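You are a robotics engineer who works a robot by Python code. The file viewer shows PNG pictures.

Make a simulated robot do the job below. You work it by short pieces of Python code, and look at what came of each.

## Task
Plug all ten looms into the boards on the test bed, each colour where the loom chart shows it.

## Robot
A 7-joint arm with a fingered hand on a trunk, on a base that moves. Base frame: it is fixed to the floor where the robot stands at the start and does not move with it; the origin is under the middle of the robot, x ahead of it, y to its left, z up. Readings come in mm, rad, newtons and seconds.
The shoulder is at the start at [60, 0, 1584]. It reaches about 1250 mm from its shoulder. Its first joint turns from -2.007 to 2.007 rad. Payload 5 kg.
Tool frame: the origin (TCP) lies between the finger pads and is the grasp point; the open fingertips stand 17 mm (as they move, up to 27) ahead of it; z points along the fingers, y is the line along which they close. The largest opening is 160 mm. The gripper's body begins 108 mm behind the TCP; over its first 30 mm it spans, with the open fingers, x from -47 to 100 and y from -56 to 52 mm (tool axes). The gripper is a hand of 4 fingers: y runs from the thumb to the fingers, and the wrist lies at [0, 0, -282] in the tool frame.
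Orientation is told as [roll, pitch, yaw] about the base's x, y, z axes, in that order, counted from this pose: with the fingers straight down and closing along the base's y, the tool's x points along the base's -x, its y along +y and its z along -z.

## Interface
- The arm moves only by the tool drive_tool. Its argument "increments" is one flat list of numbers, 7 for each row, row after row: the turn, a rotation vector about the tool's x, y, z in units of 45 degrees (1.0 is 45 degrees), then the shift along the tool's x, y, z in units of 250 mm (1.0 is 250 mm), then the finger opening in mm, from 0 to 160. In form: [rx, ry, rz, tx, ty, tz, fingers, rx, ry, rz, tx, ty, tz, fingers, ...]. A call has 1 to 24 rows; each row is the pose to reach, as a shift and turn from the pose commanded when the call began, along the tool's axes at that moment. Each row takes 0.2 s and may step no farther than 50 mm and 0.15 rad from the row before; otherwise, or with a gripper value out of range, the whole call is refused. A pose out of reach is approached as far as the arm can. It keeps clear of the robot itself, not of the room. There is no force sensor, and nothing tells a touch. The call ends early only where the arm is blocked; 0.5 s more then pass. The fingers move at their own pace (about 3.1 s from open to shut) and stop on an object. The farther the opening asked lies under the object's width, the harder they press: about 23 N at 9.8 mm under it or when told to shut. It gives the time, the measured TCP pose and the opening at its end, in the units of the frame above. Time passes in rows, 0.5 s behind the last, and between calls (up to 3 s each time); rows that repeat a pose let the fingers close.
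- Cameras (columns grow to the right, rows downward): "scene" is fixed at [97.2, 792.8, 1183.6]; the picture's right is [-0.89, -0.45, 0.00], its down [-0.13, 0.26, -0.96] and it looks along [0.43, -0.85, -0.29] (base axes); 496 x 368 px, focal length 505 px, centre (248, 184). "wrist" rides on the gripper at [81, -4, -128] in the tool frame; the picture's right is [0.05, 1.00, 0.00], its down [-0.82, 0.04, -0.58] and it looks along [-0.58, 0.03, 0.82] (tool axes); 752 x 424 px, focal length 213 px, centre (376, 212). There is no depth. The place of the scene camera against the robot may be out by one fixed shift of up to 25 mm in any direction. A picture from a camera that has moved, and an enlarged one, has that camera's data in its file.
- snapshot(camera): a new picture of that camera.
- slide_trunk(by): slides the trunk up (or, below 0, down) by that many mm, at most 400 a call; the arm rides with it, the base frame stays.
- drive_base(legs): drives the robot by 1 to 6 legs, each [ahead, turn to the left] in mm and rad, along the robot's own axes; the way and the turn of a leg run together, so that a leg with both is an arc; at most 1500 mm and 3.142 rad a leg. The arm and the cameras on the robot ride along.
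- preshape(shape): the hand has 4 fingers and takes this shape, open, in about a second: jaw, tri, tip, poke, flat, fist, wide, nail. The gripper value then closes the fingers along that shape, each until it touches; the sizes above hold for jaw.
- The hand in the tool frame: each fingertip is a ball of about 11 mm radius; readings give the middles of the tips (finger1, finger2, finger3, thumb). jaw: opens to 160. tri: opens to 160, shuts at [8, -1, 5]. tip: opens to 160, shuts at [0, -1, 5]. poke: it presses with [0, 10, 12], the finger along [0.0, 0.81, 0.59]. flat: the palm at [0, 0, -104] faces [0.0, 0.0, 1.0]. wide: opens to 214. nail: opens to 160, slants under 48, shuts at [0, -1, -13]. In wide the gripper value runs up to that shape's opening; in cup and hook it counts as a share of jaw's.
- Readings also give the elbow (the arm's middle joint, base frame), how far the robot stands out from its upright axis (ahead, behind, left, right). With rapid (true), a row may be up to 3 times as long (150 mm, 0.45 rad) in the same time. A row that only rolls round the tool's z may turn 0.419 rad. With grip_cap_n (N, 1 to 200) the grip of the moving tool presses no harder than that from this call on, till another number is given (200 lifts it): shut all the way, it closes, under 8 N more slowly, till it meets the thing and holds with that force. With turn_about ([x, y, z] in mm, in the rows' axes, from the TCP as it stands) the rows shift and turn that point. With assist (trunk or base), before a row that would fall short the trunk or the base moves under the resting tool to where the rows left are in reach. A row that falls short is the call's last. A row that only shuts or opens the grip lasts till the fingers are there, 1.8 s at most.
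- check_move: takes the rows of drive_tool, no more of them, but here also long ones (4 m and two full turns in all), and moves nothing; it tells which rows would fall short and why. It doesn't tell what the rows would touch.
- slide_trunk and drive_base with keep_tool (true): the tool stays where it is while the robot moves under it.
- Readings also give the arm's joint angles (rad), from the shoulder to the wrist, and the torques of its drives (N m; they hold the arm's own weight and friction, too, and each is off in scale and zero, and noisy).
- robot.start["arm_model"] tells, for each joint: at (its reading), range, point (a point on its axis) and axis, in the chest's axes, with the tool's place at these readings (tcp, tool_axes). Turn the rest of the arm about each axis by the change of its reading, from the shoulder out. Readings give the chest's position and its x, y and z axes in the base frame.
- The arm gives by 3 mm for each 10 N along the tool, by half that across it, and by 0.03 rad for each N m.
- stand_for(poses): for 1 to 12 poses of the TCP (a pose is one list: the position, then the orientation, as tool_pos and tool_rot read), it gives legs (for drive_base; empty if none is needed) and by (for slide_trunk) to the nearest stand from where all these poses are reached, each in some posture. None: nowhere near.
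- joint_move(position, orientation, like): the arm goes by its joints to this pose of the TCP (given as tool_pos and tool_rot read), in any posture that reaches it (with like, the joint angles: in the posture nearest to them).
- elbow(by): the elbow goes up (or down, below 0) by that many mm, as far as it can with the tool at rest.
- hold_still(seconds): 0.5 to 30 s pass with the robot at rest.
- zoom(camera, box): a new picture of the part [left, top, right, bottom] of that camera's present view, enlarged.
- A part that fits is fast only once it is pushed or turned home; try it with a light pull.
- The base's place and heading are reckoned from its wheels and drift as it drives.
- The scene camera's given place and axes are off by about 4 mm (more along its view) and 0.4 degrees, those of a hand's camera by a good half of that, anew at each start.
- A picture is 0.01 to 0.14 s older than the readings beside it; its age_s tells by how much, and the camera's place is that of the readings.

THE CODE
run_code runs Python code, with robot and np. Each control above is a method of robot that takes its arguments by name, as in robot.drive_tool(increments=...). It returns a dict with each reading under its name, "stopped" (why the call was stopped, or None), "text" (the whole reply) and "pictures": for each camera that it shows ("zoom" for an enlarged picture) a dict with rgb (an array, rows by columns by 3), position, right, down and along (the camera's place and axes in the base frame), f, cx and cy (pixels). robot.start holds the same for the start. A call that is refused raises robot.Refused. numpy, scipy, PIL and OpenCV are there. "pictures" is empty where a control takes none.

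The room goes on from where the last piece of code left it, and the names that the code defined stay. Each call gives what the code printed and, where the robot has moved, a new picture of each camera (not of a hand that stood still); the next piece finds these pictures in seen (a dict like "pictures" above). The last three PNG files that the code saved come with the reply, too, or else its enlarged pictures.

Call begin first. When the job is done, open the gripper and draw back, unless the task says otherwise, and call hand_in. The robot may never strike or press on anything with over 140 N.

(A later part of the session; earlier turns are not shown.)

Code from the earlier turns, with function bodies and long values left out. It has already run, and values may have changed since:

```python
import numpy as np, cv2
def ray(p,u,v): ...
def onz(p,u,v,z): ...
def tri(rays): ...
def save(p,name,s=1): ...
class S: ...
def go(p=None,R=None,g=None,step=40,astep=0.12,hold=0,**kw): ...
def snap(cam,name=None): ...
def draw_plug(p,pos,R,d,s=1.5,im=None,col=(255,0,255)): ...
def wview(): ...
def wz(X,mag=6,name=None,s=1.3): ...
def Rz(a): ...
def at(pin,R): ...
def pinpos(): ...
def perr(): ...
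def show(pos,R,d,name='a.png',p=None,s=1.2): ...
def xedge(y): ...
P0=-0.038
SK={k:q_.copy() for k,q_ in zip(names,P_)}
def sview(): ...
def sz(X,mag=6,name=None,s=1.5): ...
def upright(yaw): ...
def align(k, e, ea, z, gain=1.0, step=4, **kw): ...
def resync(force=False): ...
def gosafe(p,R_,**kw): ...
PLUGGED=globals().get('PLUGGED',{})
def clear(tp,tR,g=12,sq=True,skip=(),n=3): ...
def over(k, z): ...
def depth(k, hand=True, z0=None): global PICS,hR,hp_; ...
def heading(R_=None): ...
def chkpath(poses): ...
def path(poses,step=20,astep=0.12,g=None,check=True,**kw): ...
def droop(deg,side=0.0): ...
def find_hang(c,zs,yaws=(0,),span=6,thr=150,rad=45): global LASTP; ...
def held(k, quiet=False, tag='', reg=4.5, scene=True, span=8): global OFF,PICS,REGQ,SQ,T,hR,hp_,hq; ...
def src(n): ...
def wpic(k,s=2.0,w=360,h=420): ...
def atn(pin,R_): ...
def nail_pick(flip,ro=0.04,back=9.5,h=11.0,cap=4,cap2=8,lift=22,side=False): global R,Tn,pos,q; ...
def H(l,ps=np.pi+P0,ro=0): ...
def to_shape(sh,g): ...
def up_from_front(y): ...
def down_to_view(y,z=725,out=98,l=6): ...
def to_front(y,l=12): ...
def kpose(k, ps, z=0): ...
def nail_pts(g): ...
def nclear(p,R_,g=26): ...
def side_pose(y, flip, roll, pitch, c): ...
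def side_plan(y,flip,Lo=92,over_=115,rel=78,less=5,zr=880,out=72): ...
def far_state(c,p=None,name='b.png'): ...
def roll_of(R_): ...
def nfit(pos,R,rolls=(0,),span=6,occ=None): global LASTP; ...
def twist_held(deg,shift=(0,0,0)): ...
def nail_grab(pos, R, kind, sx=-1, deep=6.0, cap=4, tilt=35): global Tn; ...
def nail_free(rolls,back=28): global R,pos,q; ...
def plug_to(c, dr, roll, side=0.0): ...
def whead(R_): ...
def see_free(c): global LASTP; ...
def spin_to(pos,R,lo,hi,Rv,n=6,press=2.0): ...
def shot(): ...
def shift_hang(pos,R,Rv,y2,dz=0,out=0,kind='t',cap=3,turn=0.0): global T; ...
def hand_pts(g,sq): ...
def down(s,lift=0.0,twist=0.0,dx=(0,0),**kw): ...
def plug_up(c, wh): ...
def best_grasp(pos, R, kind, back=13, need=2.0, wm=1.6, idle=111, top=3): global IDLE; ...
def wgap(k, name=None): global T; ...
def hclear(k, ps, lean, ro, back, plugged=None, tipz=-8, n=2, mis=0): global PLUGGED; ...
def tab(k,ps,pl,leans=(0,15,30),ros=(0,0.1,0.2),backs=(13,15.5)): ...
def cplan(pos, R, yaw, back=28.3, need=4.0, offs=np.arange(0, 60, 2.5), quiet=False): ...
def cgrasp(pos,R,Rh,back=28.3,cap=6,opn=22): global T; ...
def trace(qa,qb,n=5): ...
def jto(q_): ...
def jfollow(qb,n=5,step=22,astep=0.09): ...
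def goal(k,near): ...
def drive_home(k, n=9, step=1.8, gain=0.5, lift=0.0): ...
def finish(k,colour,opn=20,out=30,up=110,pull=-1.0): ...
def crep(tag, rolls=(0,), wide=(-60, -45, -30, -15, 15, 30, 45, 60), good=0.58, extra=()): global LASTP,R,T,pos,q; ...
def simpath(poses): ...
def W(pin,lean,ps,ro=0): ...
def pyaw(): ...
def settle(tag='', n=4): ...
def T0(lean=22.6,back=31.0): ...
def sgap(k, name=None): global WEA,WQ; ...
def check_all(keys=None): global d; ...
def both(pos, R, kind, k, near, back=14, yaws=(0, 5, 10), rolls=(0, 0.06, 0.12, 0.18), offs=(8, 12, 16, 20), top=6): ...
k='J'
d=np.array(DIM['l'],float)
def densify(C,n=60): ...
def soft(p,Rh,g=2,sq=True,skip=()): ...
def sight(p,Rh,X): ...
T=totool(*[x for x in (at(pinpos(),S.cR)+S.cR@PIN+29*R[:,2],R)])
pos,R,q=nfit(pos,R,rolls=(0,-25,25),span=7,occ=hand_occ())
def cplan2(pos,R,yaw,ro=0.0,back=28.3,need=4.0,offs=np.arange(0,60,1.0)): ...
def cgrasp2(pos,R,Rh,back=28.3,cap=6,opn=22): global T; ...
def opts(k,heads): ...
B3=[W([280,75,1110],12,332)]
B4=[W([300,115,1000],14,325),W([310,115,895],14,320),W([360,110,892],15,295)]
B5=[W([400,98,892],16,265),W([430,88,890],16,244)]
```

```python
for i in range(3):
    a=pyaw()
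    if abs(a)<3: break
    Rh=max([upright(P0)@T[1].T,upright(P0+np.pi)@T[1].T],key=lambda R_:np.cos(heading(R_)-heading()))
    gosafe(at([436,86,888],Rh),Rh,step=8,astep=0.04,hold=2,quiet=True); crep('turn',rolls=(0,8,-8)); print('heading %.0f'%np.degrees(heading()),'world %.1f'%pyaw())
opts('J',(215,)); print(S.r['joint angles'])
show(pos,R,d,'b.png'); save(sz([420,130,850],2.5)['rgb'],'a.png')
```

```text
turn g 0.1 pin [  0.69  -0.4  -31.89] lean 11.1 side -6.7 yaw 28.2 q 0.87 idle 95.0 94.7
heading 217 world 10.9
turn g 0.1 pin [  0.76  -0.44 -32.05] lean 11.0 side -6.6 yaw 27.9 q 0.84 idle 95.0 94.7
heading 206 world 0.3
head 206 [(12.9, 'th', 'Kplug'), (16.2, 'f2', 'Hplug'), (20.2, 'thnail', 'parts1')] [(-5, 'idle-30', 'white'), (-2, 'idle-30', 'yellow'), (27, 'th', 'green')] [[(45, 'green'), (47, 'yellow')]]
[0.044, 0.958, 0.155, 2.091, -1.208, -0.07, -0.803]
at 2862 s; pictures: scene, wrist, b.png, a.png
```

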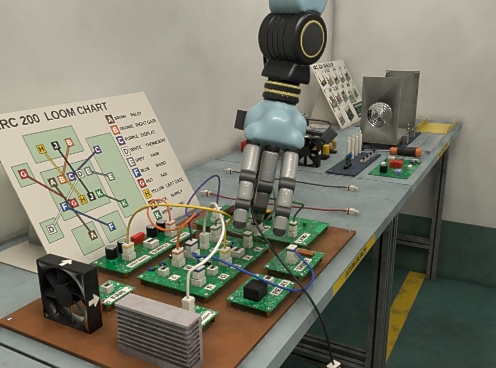

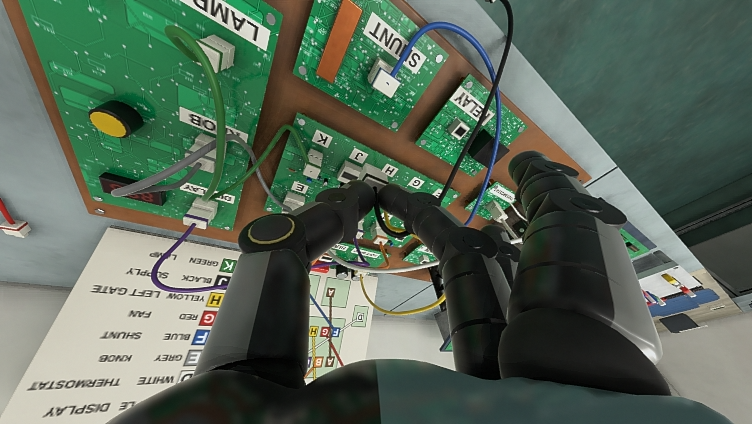

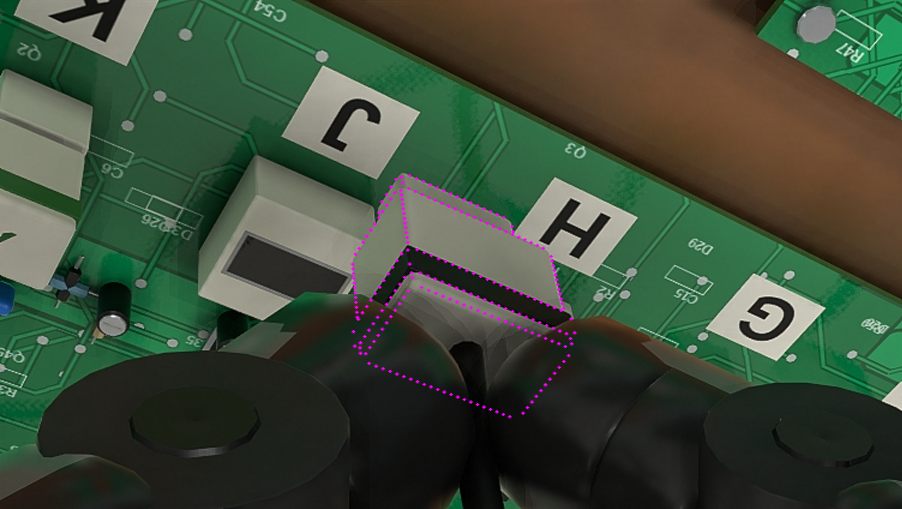

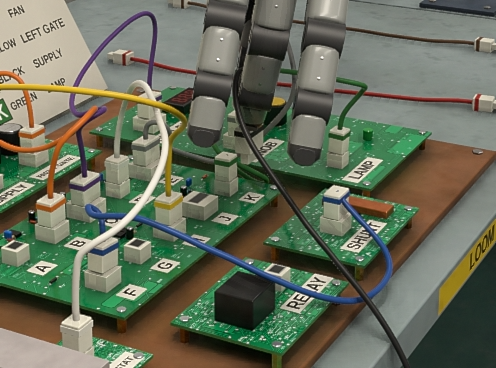

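```python
OFF=np.zeros(3)
p,Rh=over(k,24); gosafe(p,Rh,step=6,astep=0.04,hold=2,quiet=True); crep('over',rolls=(0,8,-8)); print('world %.1f'%pyaw(),S.r['joint angles'])
e,ea=held(k,reg=6)
save(draw_plug(PICS[0],hp_,hR,d),'b.png'); save(sz([470,130,860],3)['rgb'],'a.png')
```

```text
over g 0.1 pin [  0.69  -0.37 -31.95] lean 11.0 side -6.6 yaw 27.8 q 0.88 idle 95.0 94.7
world 0.1 [0.225, 1.044, 0.37, 1.977, -1.23, 0.126, -0.873]
 tip [ 2.36  1.19 24.17] ang [-0.   0.1  0. ] q 0.88 reg 55 32 dq 2.08 pin [  0.71  -0.39 -31.97] piv 79 OFF [-2.5  -1.16 -0.1 ] g 0.1
at 2864 s; pictures: scene, wrist, b.png, a.png
```

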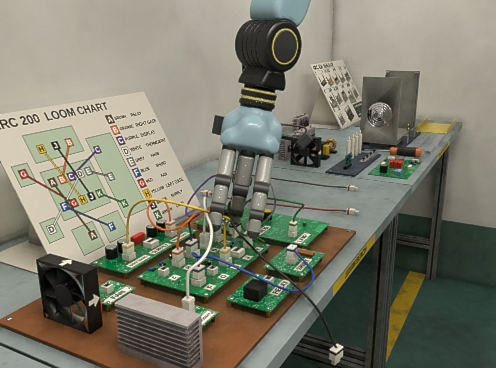

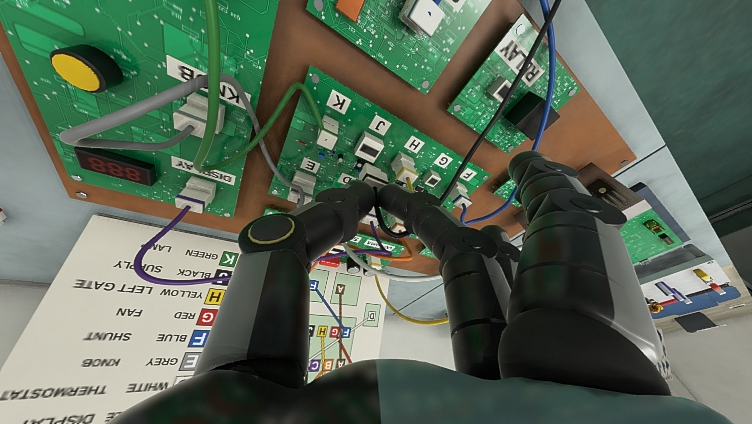

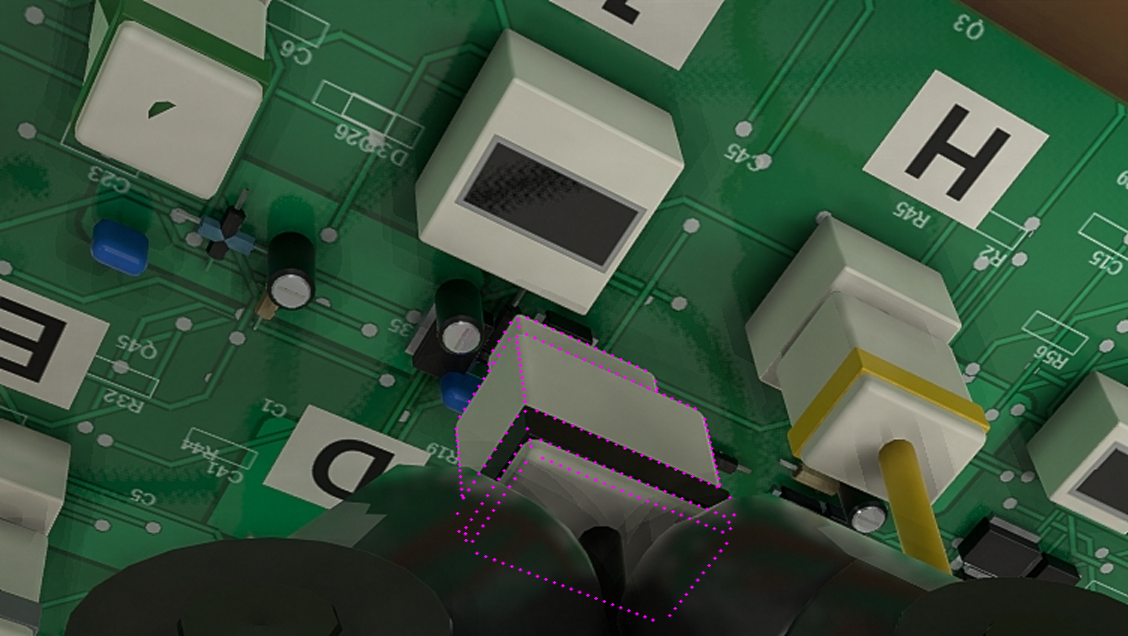

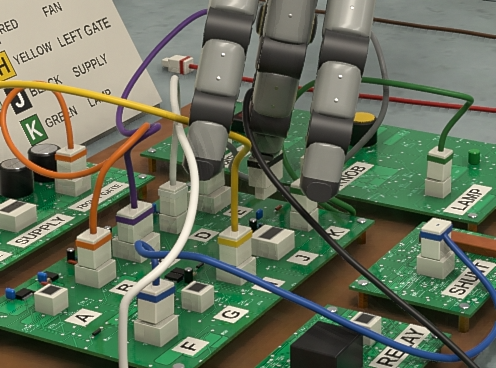

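```python
align(k,e,ea,10,step=3); e,ea=held(k,span=5)
align(k,e,ea,4,step=2); G0=perr()[0]; e,ea=held(k,span=5)
align(k,e,ea,1.5,step=2,hold=1); e,ea=held(k,span=5)
save(draw_plug(PICS[0],hp_,hR,d),'b.png'); save(sz([470,130,850],4)['rgb'],'a.png')
```

```text
tip [-1.15  1.    9.75] ang [-0.   0.1 -0. ] q 0.85 reg 34 23 dq 1.75 pin [  0.78  -0.44 -32.07] piv 79 OFF [-1.35 -2.16  0.06] g 0.1
 tip [-0.77 -0.39  3.16] ang [-0.   0.   0.1] q 0.88 reg 29 17 dq 1.72 pin [  0.8   -0.46 -32.09] piv 79 OFF [-0.57 -1.8   0.88] g 0.1
 tip [0.32 0.17 2.15] ang [ 0. -0. -0.] q 0.88 reg 29 18 dq 1.70 pin [  0.8   -0.46 -32.1 ] piv 79 OFF [-0.89 -1.95  0.22] g 0.1
at 2867 s; pictures: scene, wrist, b.png, a.png
```

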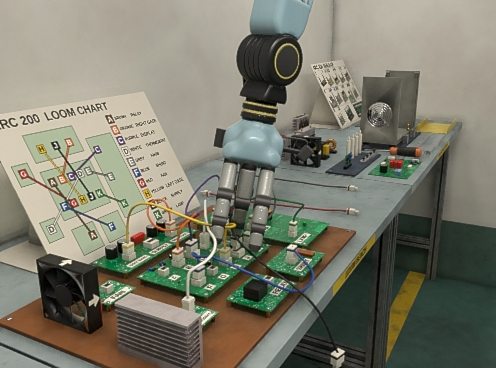

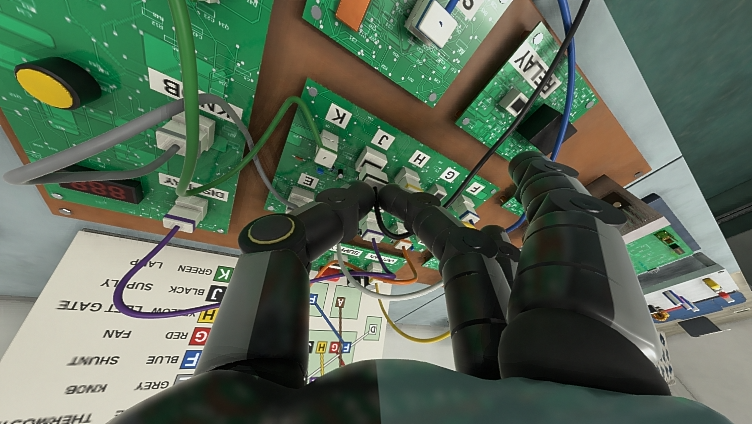

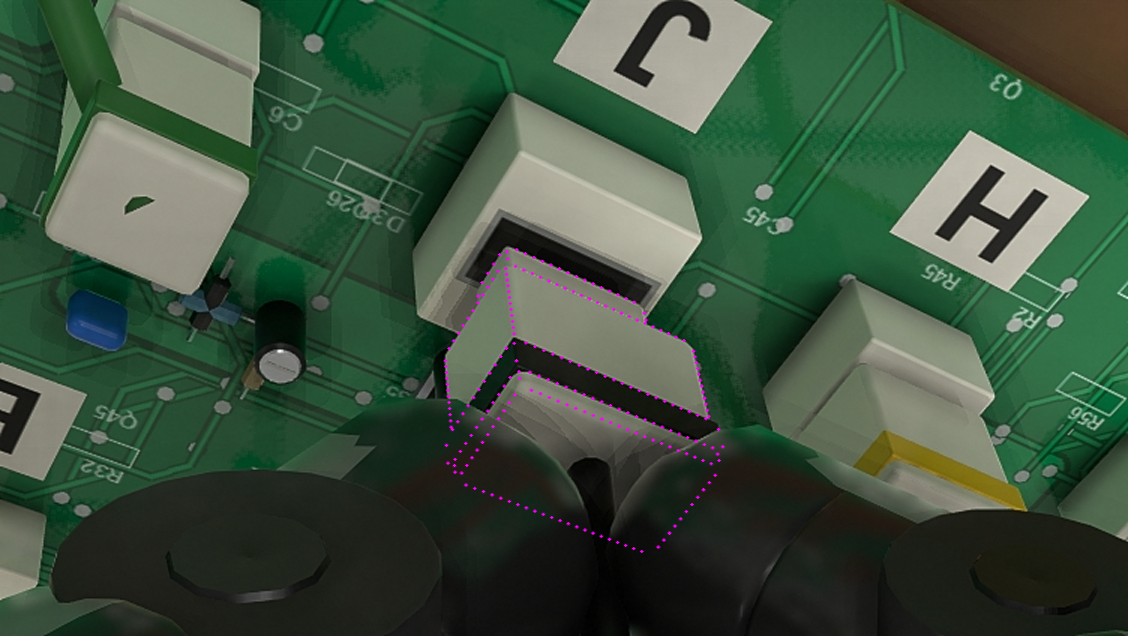

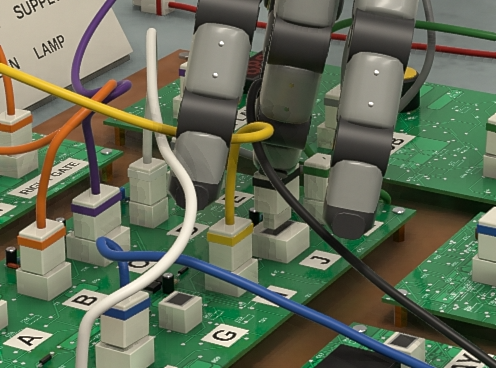

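```python
G0=perr()[0]
down(3.5,dx=(-0.2,-0.1)); sgap(k)
down(1.8); sgap(k,'a.png')
```

```text
tip -1.0 c 1.62 (wrist -0.9) q 0.93 ang [-1.   1.3  0.4] pin [  1.02  -0.7  -31.91] give [ 0.21 -0.41 -0.5 ]
  tip -1.8 c 1.72 (wrist -2.1) q 0.98 ang [-0.7  1.4  0.4] pin [  0.92  -0.85 -31.86] give [-0.19 -1.11  1.4 ]
at 2869 s; pictures: scene, wrist, a.png
```

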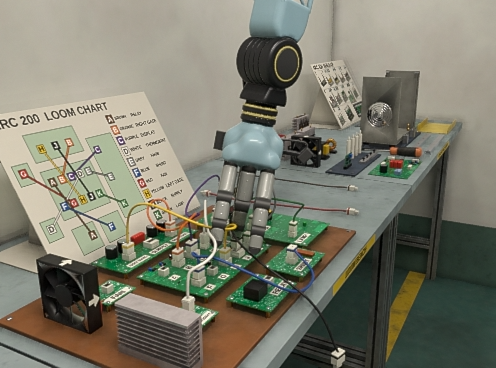

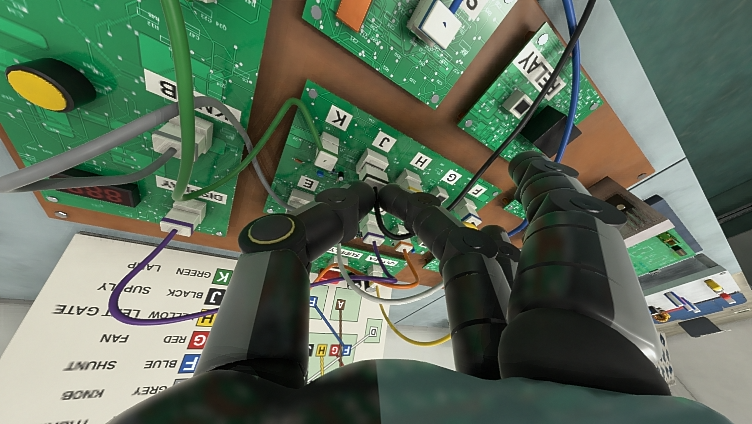

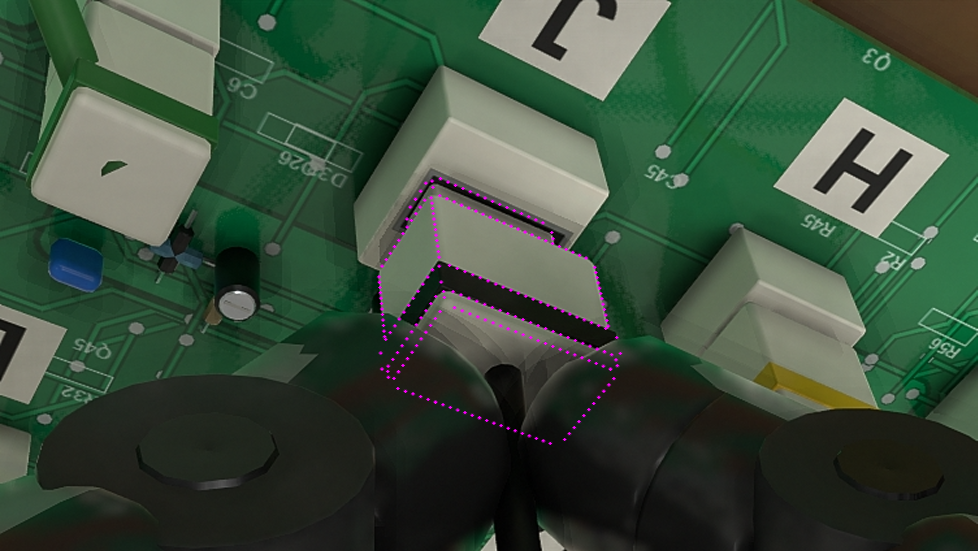

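```python
z=drive_home(k); print(z,depth(k))
save(sz([470,130,850],4)['rgb'],'b.png')
```

```text
tip -2.2 cc 0.59 q 0.97 ang [-0.5  1.1  0.6] pin [  0.75  -0.8  -31.71] give [ 0.19 -0.98  3.  ] g 0.1
  tip -3.6 cc 0.60 q 1.00 ang [-0.1  0.2 -0. ] pin [  0.7   -0.89 -31.98] give [ 0.98 -1.33  3.8 ] g 0.1
  tip -4.3 cc 0.59 q 0.98 ang [-1.1  0.5  0.1] pin [  0.8   -1.15 -31.89] give [ 0.55 -0.59  4.4 ] g 0.1
  tip -6.7 cc 0.58 q 0.96 ang [-0.2 -0.7  0.3] pin [  0.45  -0.89 -31.84] give [-0.66 -0.28  3.89] g 0.1
  tip -8.3 cc 0.60 q 0.81 ang [-0.4 -0.7  0.3] pin [  0.26  -0.84 -31.54] give [0.91 0.17 3.9 ] g 0.1
  tip -8.7 cc 0.60 q 0.78 ang [-0.7 -0.9  0.1] pin [  0.19  -0.85 -31.27] give [0.47 0.42 5.3 ] g 0.1
  tip -8.7 cc 0.60 q 0.77 ang [-0.7 -0.9  0.2] pin [  0.06  -0.99 -31.07] give [-0.54  0.77  6.5 ] g 0.1
-8.722600260948639 (np.float64(-8.5), np.float64(2.36))
at 2874 s; pictures: scene, wrist, a.png, b.png
```

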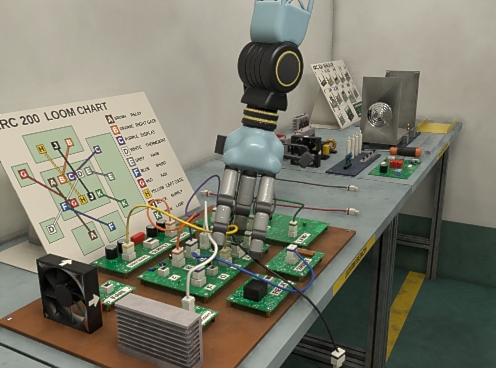

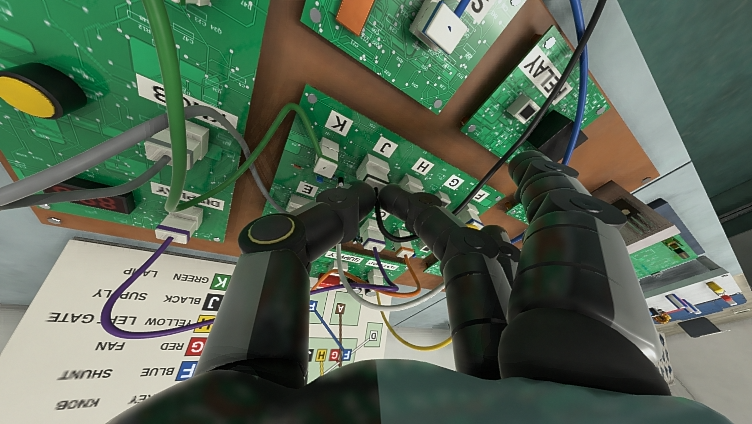

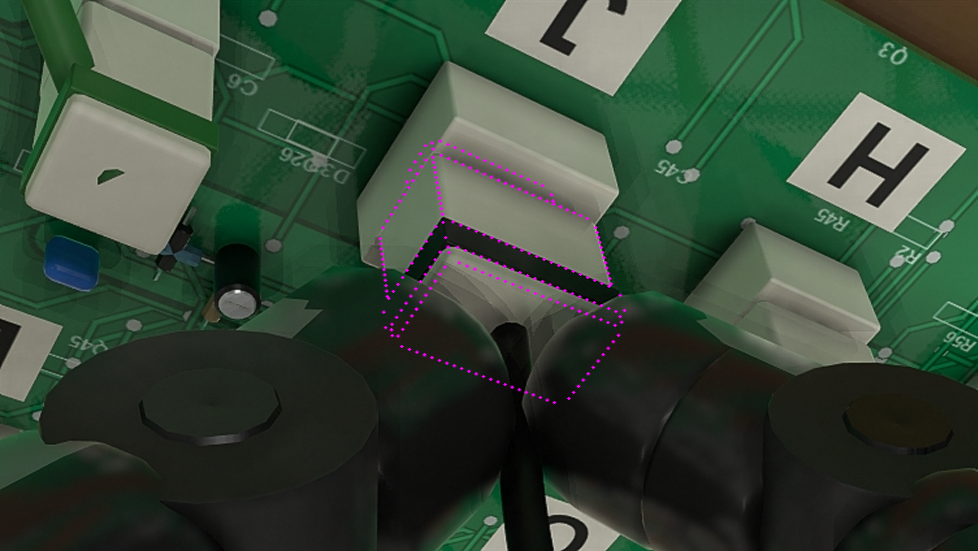

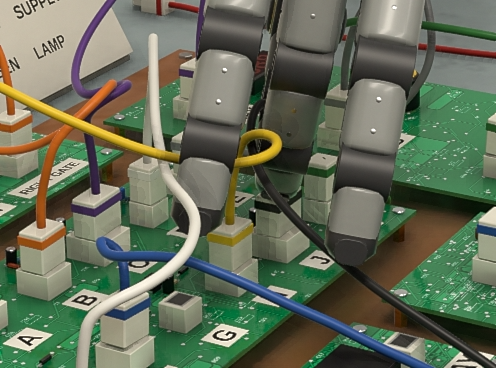

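```python
g0=(perr()[0]-G0)[2]
go(S.cp+[0,0,g0+1.5],step=1.5,quiet=True,contact=True); sgap(k)
go(S.cp+[0,0,0.8],step=1.5,quiet=True,contact=True); sgap(k)
down(5.5); sgap(k); down(1.5); sgap(k)
go(S.cp+[0,0,max(0,(perr()[0]-G0)[2]-1)],step=1.5,quiet=True,contact=True)
go(g=12,hold=4,quiet=True,contact=True); PLUGGED[k]='black'; resync(); print(S.r['fingertips'])
save(sz([470,130,850],4)['rgb'],'b.png')
```

```text
tip -8.5 c 1.87 (wrist -8.8) q 0.80 ang [-0.1 -0.3  0.1] pin [ -0.01  -0.93 -31.42] give [-0.05 -0.34 -1.4 ]
  tip -8.5 c 1.74 (wrist -9.3) q 0.93 ang [-0.4  1.2 -0.5] pin [  0.28  -0.92 -31.95] give [ 0.55  0.56 -1.3 ]
  tip -8.5 c 2.29 (wrist -8.4) q 0.78 ang [-0.6  0.   0.2] pin [  0.16  -0.9  -31.41] give [0.85 0.36 4.71]
  tip -8.5 c 2.23 (wrist -8.5) q 0.78 ang [-0.4 -0.2  0.1] pin [ -0.06  -0.88 -31.17] give [0.75 0.16 6.11]
[[30.6, 124.1, -14.5], [0.1, 15.6, 5.8], [-29.6, 122.9, -13.3], [0.6, -18.5, 3.9]]
at 2880 s; pictures: scene, wrist, b.png
```

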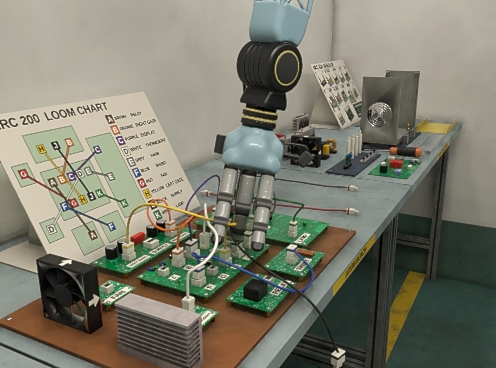

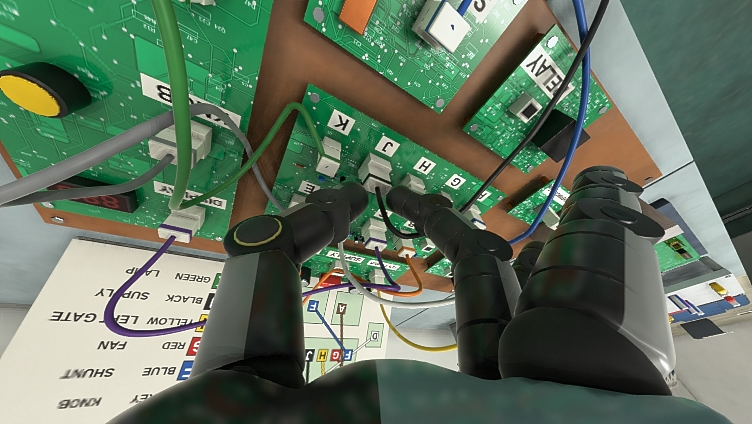

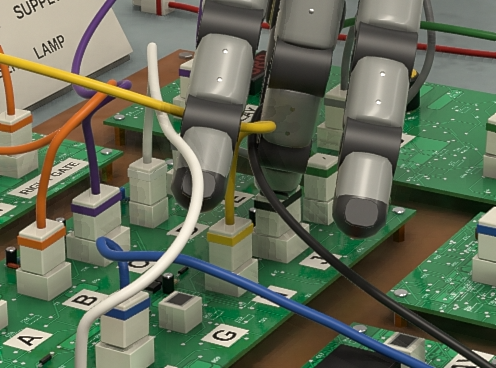

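```python
x=S.cR[:,0]*[1,1,0]; x/=np.linalg.norm(x)
go(S.cp+x*8+[0,0,8],step=3,quiet=True); go(S.cp+x*27+[0,0,12],step=5,quiet=True)
save(sz([450,130,860],4)['rgb'],'b.png')
```

```text
at 2883 s; pictures: scene, wrist, b.png
```

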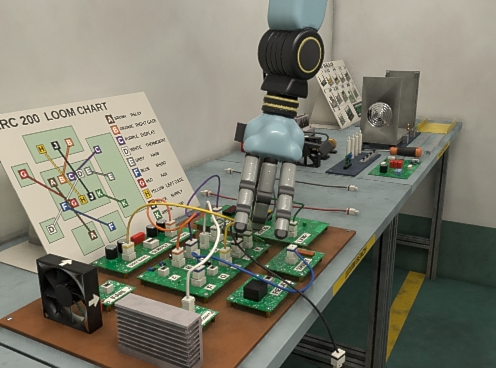

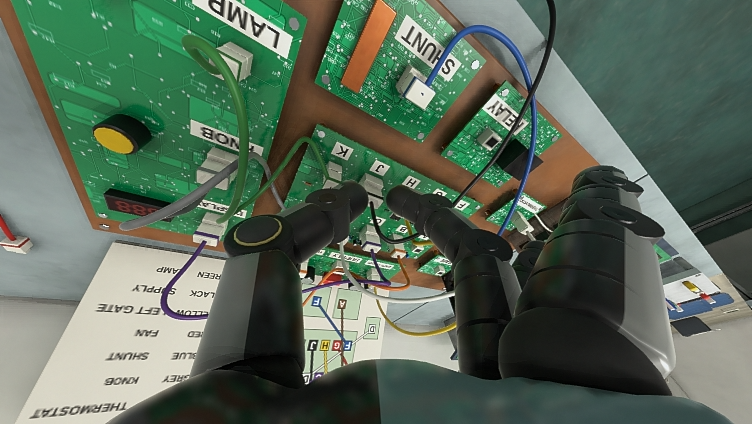

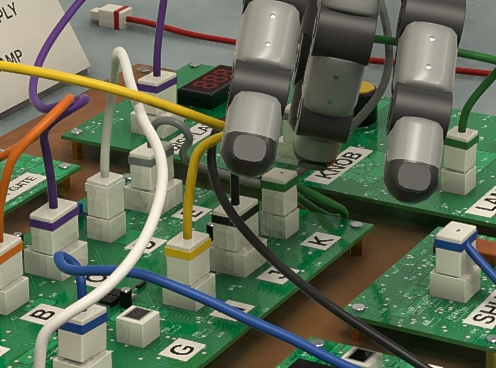

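```python
go(S.cp+x*10+[0,0,45],step=7,quiet=True)
save(sz([450,130,860],3)['rgb'],'a.png')
go(S.cp+[0,0,75],step=12,quiet=True)
save(sz([430,130,840],2.5)['rgb'],'b.png'); check_all(['J','H','K','D','THERMO','LGATE'])
```

```text
{'J': (-8.5, 2.07), 'H': (-8.75, 1.95), 'K': (-8.5, 2.23), 'D': (-8.75, 1.72), 'THERMO': (-8.75, 1.98), 'LGATE': (-8.75, 2.09)}
at 2887 s; pictures: scene, wrist, a.png, b.png
```

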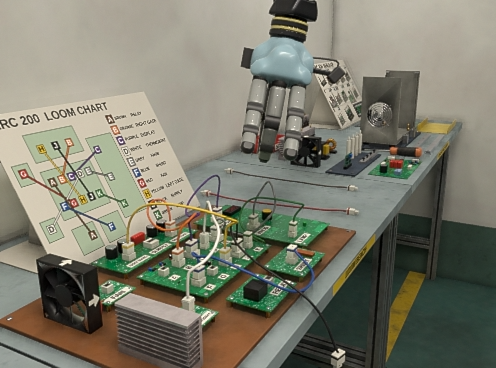

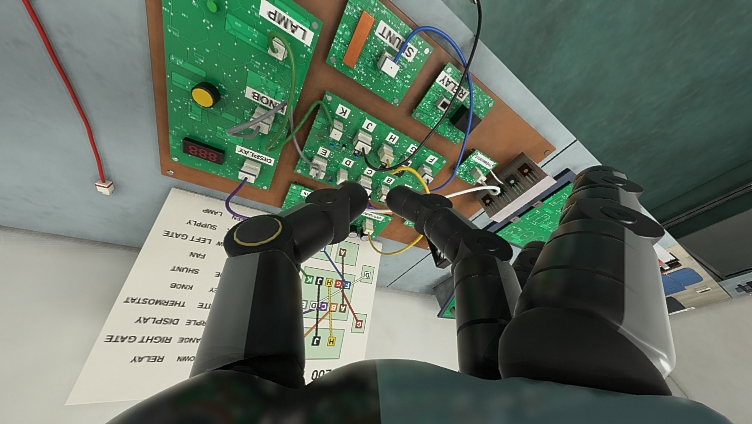

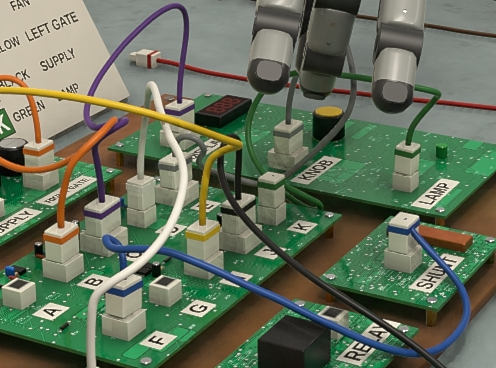

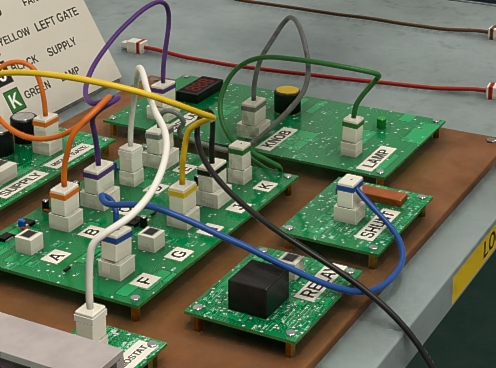

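```python
print(S.r['joint angles'])
pA=wz([460,140,860],3.2,'a.png',1.3); pS=sz([455,140,865],6,'b.png',1.6)
X,e_=tri([ray(wview(),470,0),ray(sview(),338,358)]); print(X,e_)
print(onz(sview(),338,358,735),onz(sview(),338,358,715))
```

```text
[0.438, 0.853, 0.576, 2.164, -1.152, 0.243, -0.974]
[274.92 158.11 699.79] [4.062369013331602, 4.062369013331578]
[258.07 204.72 735.  ] [265.49 177.38 715.  ]
at 2887 s; pictures: a.png, b.png
```

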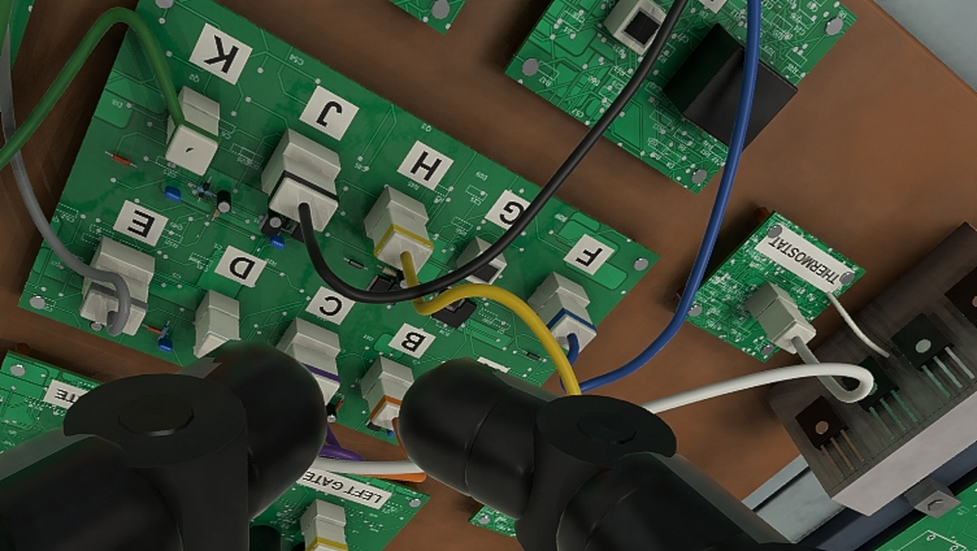

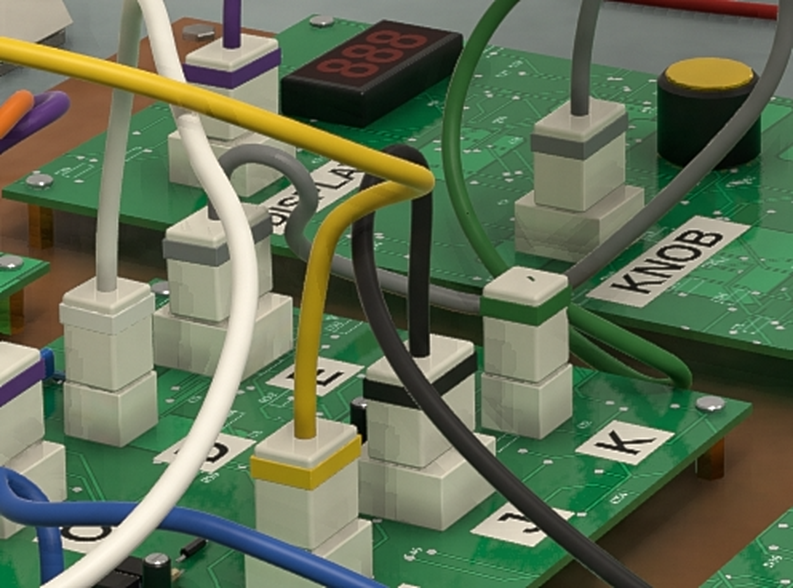

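```python
k='SUPPLY'; y=168
go(g=30,quiet=True)
to_front(y); print(S.r['joint angles'])
xe=xedge(y)
path([W([xe-60,y,920],4,178),W([xe-105,y,800],4,178),W([xe-98,y,735],6,178)],step=20); go(hold=2,quiet=True); print(S.r['joint angles'])
pos,R,q=find_hang([268,170,708],[droop(65),droop(80)],yaws=np.arange(0,180,15),rad=55); show(pos,R,d); print(roll_of(R))
```

```text
want [-0.77  0.64 -0.5   2.21 -2.2  -0.26  1.08]
joint move None [-1.27 -0.62 -0.14] [-0.794, 0.641, -0.492, 2.215, -2.197, -0.25, 1.08]
resync [-1.27 -0.62 -0.14] [-1.14 -3.46 -0.3 ]
[-0.794, 0.641, -0.492, 2.215, -2.197, -0.25, 1.08]
[-0.091, 1.377, 0.363, 2.264, -2.539, 0.684, 1.211]
hang [270.36 156.08 691.06] nose [ 0.01 -0.01 -1.  ] droop 91 width [ 0.3   0.95 -0.  ] q 0.81 from edge 40
15.407032366379385
at 2900 s; pictures: scene, wrist, a.png
```

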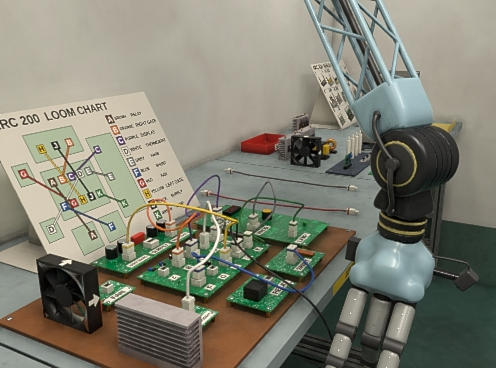

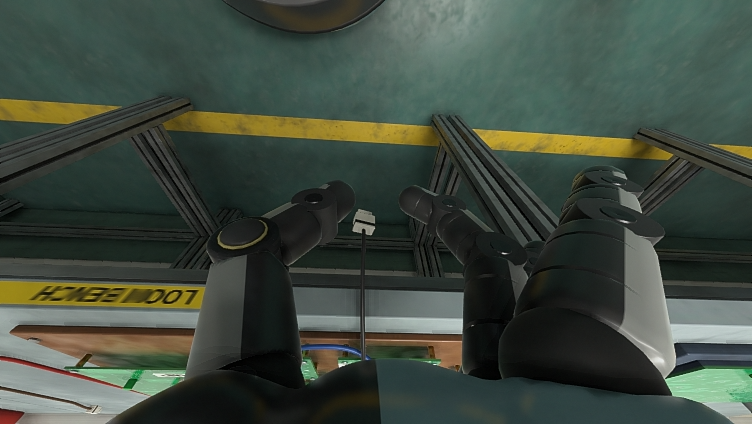

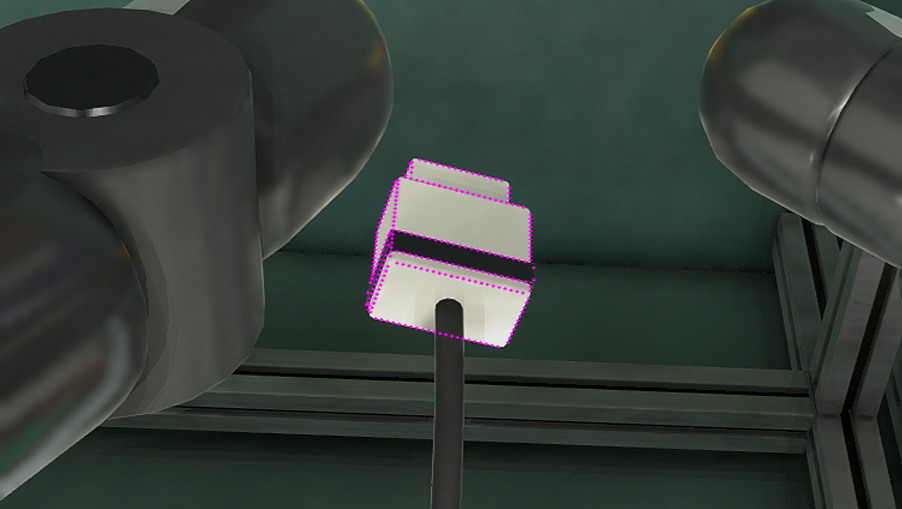

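```python
res=both(pos,R,'w',k,0,back=14,yaws=(0,5,10,15,20),rolls=(0,0.06,0.12,0.18),offs=(8,12,16,20,24),top=10)
```

```text
(20, 0.06, 8, (9.0, 'idle-30', 'bench'), (8.3, 'f2', 'cap3'))
(20, 0.12, 8, (8.4, 'idle-30', 'bench'), (8.3, 'th', 'LGATEplug'))
(20, 0.06, 12, (10.6, 'idle-30', 'bench'), (8.0, 'f2', 'cap3'))
(20, 0.06, 16, (12.0, 'idle-30', 'bench'), (7.8, 'f2', 'cap3'))
(20, 0.06, 20, (13.1, 'idle-30', 'bench'), (7.5, 'f2', 'cap3'))
(20, 0.12, 12, (9.7, 'idle-30', 'bench'), (7.5, 'th', 'LGATEplug'))
(20, 0, 8, (9.6, 'idle-30', 'bench'), (7.0, 'f2', 'cap3'))
(20, 0.12, 16, (10.6, 'idle-30', 'bench'), (6.8, 'th', 'LGATEplug'))
(20, 0, 12, (11.6, 'idle-30', 'bench'), (6.7, 'f2', 'cap3'))
(20, 0, 16, (13.3, 'idle-30', 'bench'), (6.5, 'f2', 'cap3'))
at 2900 s; pictures: none, as the robot has not moved
```

```python
res=both(pos,R,'w',k,0,back=14,yaws=(0,4,7,10),rolls=(0,0.06,0.12),offs=(12,16,20,24,28),top=0)
for r in res[:14]:
    Rq=r[6]; tp=at(pos-14*R[:,2],Rq); Tq=(Rq.T@(pos-tp),Rq.T@R); Rh=max([upright(P0)@Tq[1].T,upright(P0+np.pi)@Tq[1].T],key=lambda R_:np.cos(heading(R_)))
    print(r[1:5],clear(SK[k]-Rh@Tq[0],Rh,17,True,skip=(k,),n=4))
```

```text
(10, 0, 20, (-2.4, 'idle-30', 'bench')) [(-2.3, 'idle+30', 'cap4'), (4.1, 'idle+30', 'gates'), (5.3, 'cam', 'chart'), (8.5, 'f2', 'cap3')]
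(10, 0.12, 24, (-2.2, 'idle-30', 'bench')) [(-3.6, 'cam', 'chart'), (0.8, 'idle+30', 'cap4'), (5.3, 'th', 'LGATEplug'), (8.4, 'thnail', 'gates')]
(10, 0.12, 20, (-3.8, 'idle-30', 'bench')) [(1.7, 'idle+30', 'cap4'), (6.0, 'th', 'LGATEplug'), (6.5, 'cam', 'chart'), (8.4, 'thnail', 'gates')]
(10, 0, 16, (-3.9, 'idle-30', 'bench')) [(-1.5, 'idle+30', 'cap4'), (6.1, 'idle+30', 'gates'), (8.7, 'f2', 'RGATEplug'), (8.9, 'f2', 'cap3')]
(10, 0.06, 24, (-2.0, 'idle-30', 'bench')) [(-4.0, 'cam', 'chart'), (-1.4, 'idle+30', 'cap4'), (7.6, 'th', 'LGATEplug'), (7.8, 'idle+30', 'gates')]
(10, 0.06, 20, (-4.1, 'idle-30', 'bench')) [(-0.7, 'idle+30', 'cap4'), (6.0, 'cam', 'chart'), (8.2, 'th', 'LGATEplug'), (9.7, 'f2', 'cap3')]
(10, 0, 24, (-1.2, 'idle-30', 'bench')) [(-4.6, 'cam', 'chart'), (-2.6, 'idle+30', 'cap4'), (2.1, 'idle+30', 'gates'), (8.0, 'f2', 'cap3')]
(10, 0, 12, (-5.5, 'idle-30', 'bench')) [(-1.0, 'idle+30', 'cap4'), (8.1, 'idle+30', 'gates'), (8.5, 'f2', 'RGATEplug'), (9.3, 'f2', 'cap3')]
(10, 0.12, 16, (-5.8, 'idle-30', 'bench')) [(2.8, 'idle+30', 'cap4'), (6.5, 'th', 'LGATEplug'), (8.5, 'thnail', 'gates'), (11.2, 'f2', 'cap3')]
(10, 0.06, 16, (-6.1, 'idle-30', 'bench')) [(0.3, 'idle+30', 'cap4'), (8.7, 'th', 'LGATEplug'), (10.0, 'f2', 'cap3'), (10.0, 'thnail', 'gates')]
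(7, 0, 24, (-6.6, 'idle-30', 'bench')) [(-5.7, 'cam', 'chart'), (-4.2, 'idle+30', 'cap4'), (2.1, 'idle+30', 'gates'), (8.1, 'f2', 'RGATEplug')]
(10, 0.06, 12, (-7.5, 'idle-30', 'bench')) [(1.1, 'idle+30', 'cap4'), (9.2, 'th', 'LGATEplug'), (10.1, 'thnail', 'gates'), (10.4, 'f2', 'cap3')]
(10, 0.12, 12, (-7.7, 'idle-30', 'bench')) [(4.1, 'idle+30', 'cap4'), (6.9, 'th', 'LGATEplug'), (8.7, 'thnail', 'gates'), (11.4, 'f2', 'cap3')]
(7, 0, 20, (-7.9, 'idle-30', 'bench')) [(-3.1, 'idle+30', 'cap4'), (4.1, 'idle+30', 'gates'), (4.3, 'cam', 'chart'), (8.0, 'f2', 'RGATEplug')]
at 2900 s; pictures: none, as the robot has not moved
```

```python
Rc=cplan2(pos,R,20,0.06,back=28.6,need=6,offs=np.arange(8,40,1.0))
cgrasp2(pos,R,Rc,back=28.6,cap=6); show(pos,R,d)
```

```text
plan: yaw 20 off 8.0 (7.7, 'idle-30', 'bench') heading 182 z [ 0.15  0.06 -0.99]
plug [270.76 157.01 690.88] nose [ 0.01  0.   -1.  ] width [0.3  0.95 0.  ] q 0.91
around [ -0.96   0.87 -27.26] 0.89
around [ -0.02  -0.16 -28.51] 0.89
closed g 0.0 pin [  0.94   3.36 -29.04] lean 6.8 side 0.7 yaw -0.4 q 0.91 idle 95.9 98.0
at 2908 s; pictures: scene, wrist, a.png
```

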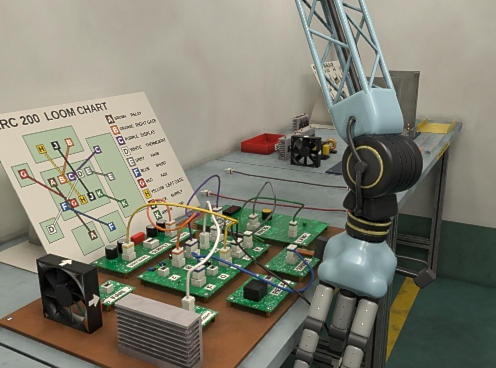

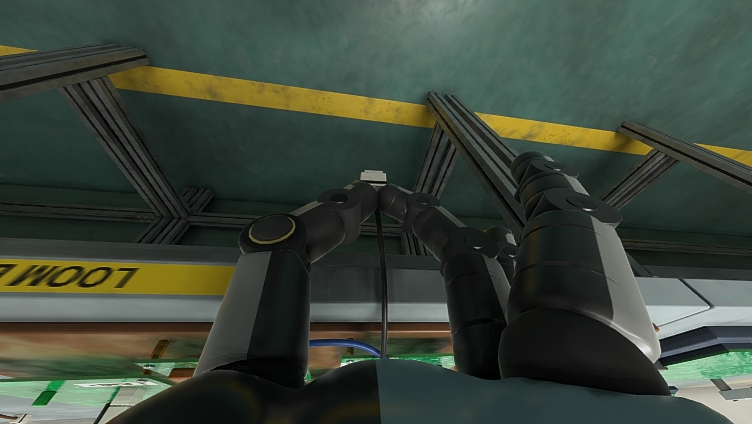

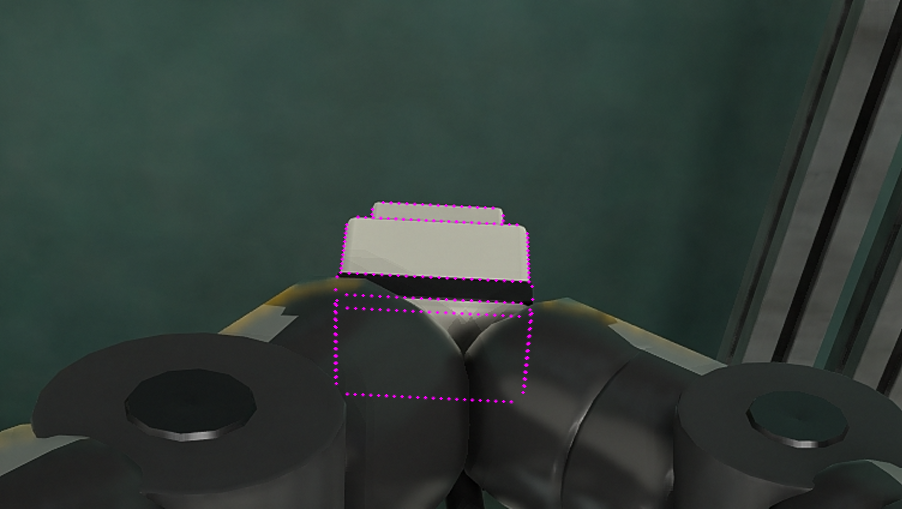

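```python
go(hold=3,grip_cap_n=11,quiet=True); crep('cap11')
p0=pinpos(); Rh=Rz(0.15)@S.cR
go(at(p0+[-10,0,15],Rh),Rh,step=4,astep=0.04,hold=2,quiet=True); crep('moved',rolls=(0,8,-8)); show(pos,R,d)
```

```text
cap11 g 0.0 pin [  0.96   3.35 -29.03] lean 6.8 side 0.7 yaw -0.3 q 0.94 idle 94.7 93.4
moved g 0.0 pin [  0.93   3.35 -29.  ] lean 6.8 side 0.7 yaw -0.3 q 0.91 idle 94.7 93.4
at 2911 s; pictures: scene, wrist, a.png
```

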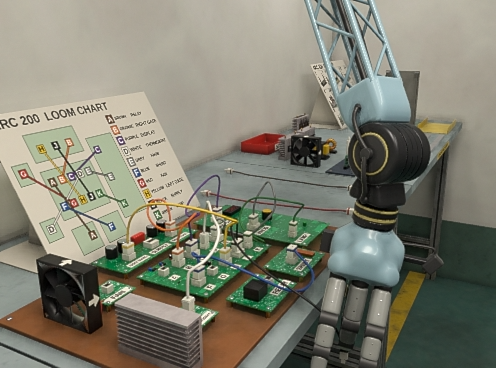

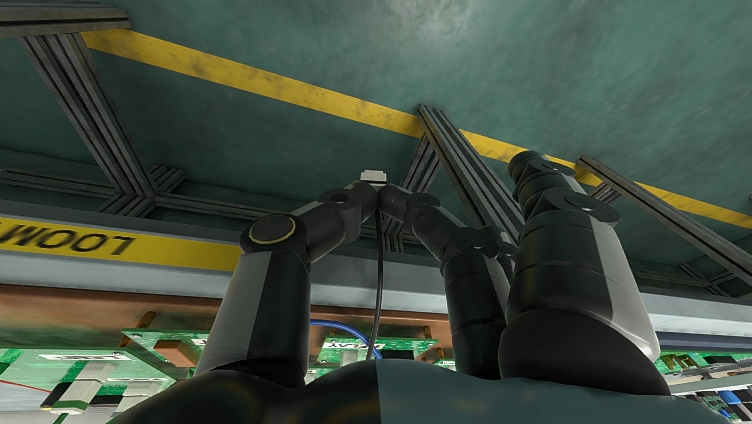

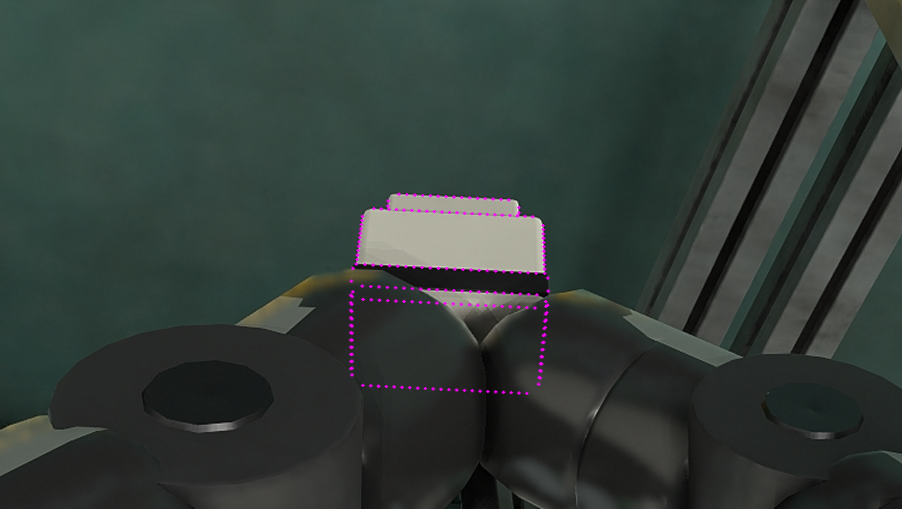

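```python
RhG=goal(k,0); print(S.r['joint angles'])
lG=7
KL=[W([252,157,760],8,188,0.04),W([262,150,830],8,186,0.02),W([305,120,930],8,190),W([370,60,1000],8,205),W([420,10,1020],8,240),W([490,-5,1025],8,280),W([570,40,1015],8,325),W([620,105,985],lG,355),(at([636,121,940],RhG),RhG),(at([640,121,842],RhG),RhG)]
simpath(KL); print(chkpath(KL[:-1])[:400])
```

```text
heading -3 z [-0.12  0.02 -0.99] [(13.3, 'idle+30', 'cap4'), (21.0, 'f2', 'RGATEplug'), (22.4, 'f2', 'cap3')]
[0.037, 1.361, 0.372, 2.232, -2.656, 0.63, 0.951]
   [252. 157. 760.] [ 0.04  1.31  0.38  2.28 -2.61  0.64  1.  ] 
   [262. 150. 830.] [ 0.03  1.14  0.39  2.37 -2.5   0.58  0.99] 
   [305. 120. 930.] [ 0.06  0.85  0.36  2.41 -2.28  0.35  0.7 ] 
   [ 370.   60. 1000.] [-0.11  0.66 -0.01  2.33 -2.05 -0.06  0.13] 
   [ 420.   10. 1020.] [-0.02  0.66 -0.08  2.18 -2.51 -0.3  -0.13] 
   [ 490.   -5. 1025.] [ 0.02  0.75 -0.07  1.93 -2.78 -0.53 -0.57] 
   [ 570.   40. 1015.] [-0.13  0.89 -0.15  1.63 -2.85 -0.77 -1.16] 
   [620. 105. 985.] [-0.28  1.03 -0.22  1.42 -2.85 -0.85 -1.55] 
   [636. 121. 940.] [-0.28  1.12 -0.21  1.34 -2.83 -0.84 -1.59] 
   [640. 121. 842.] [-0.27  1.28 -0.2   1.23 -2.8  -0.78 -1.6 ] 
every row is in reach
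fingertips at the last pose, as now bent (base frame): [[660.0, 32.0, 935.0], [633.0, 118.0, 939.0], [600.0, 34.0, 944.0], [634.0, 138.0, 941.0]]
at 2911 s; pictures: scene, wrist
```

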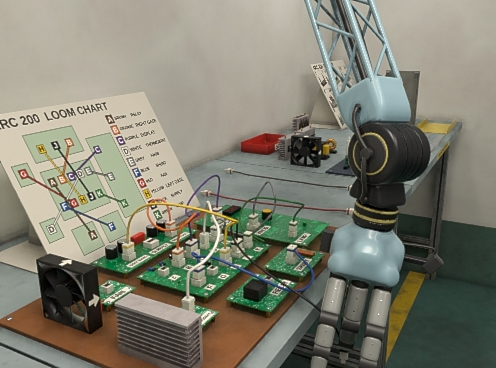

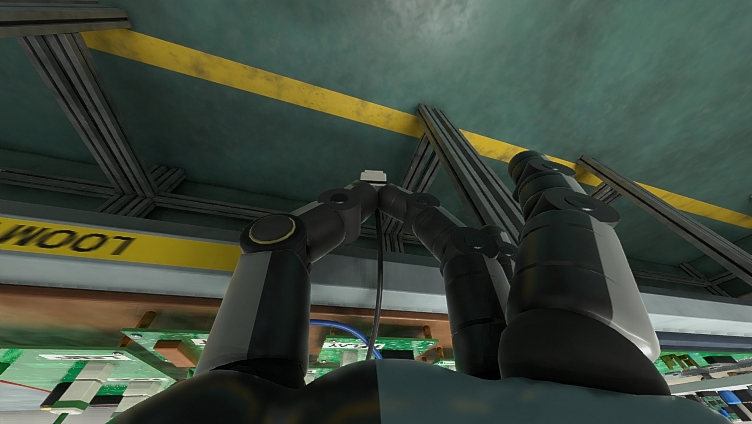

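```python
path(KL[:4],step=12,astep=0.05); crep('half'); print(S.r['joint angles'])
save(sz([420,80,920],2)['rgb'],'a.png')
```

```text
half g 0.0 pin [  1.13   3.34 -29.28] lean 6.8 side 0.8 yaw -0.3 q 0.83 idle 94.7 93.4
[-0.086, 0.661, 0.045, 2.323, -2.435, -0.042, 0.52]
at 2918 s; pictures: scene, wrist, a.png
```

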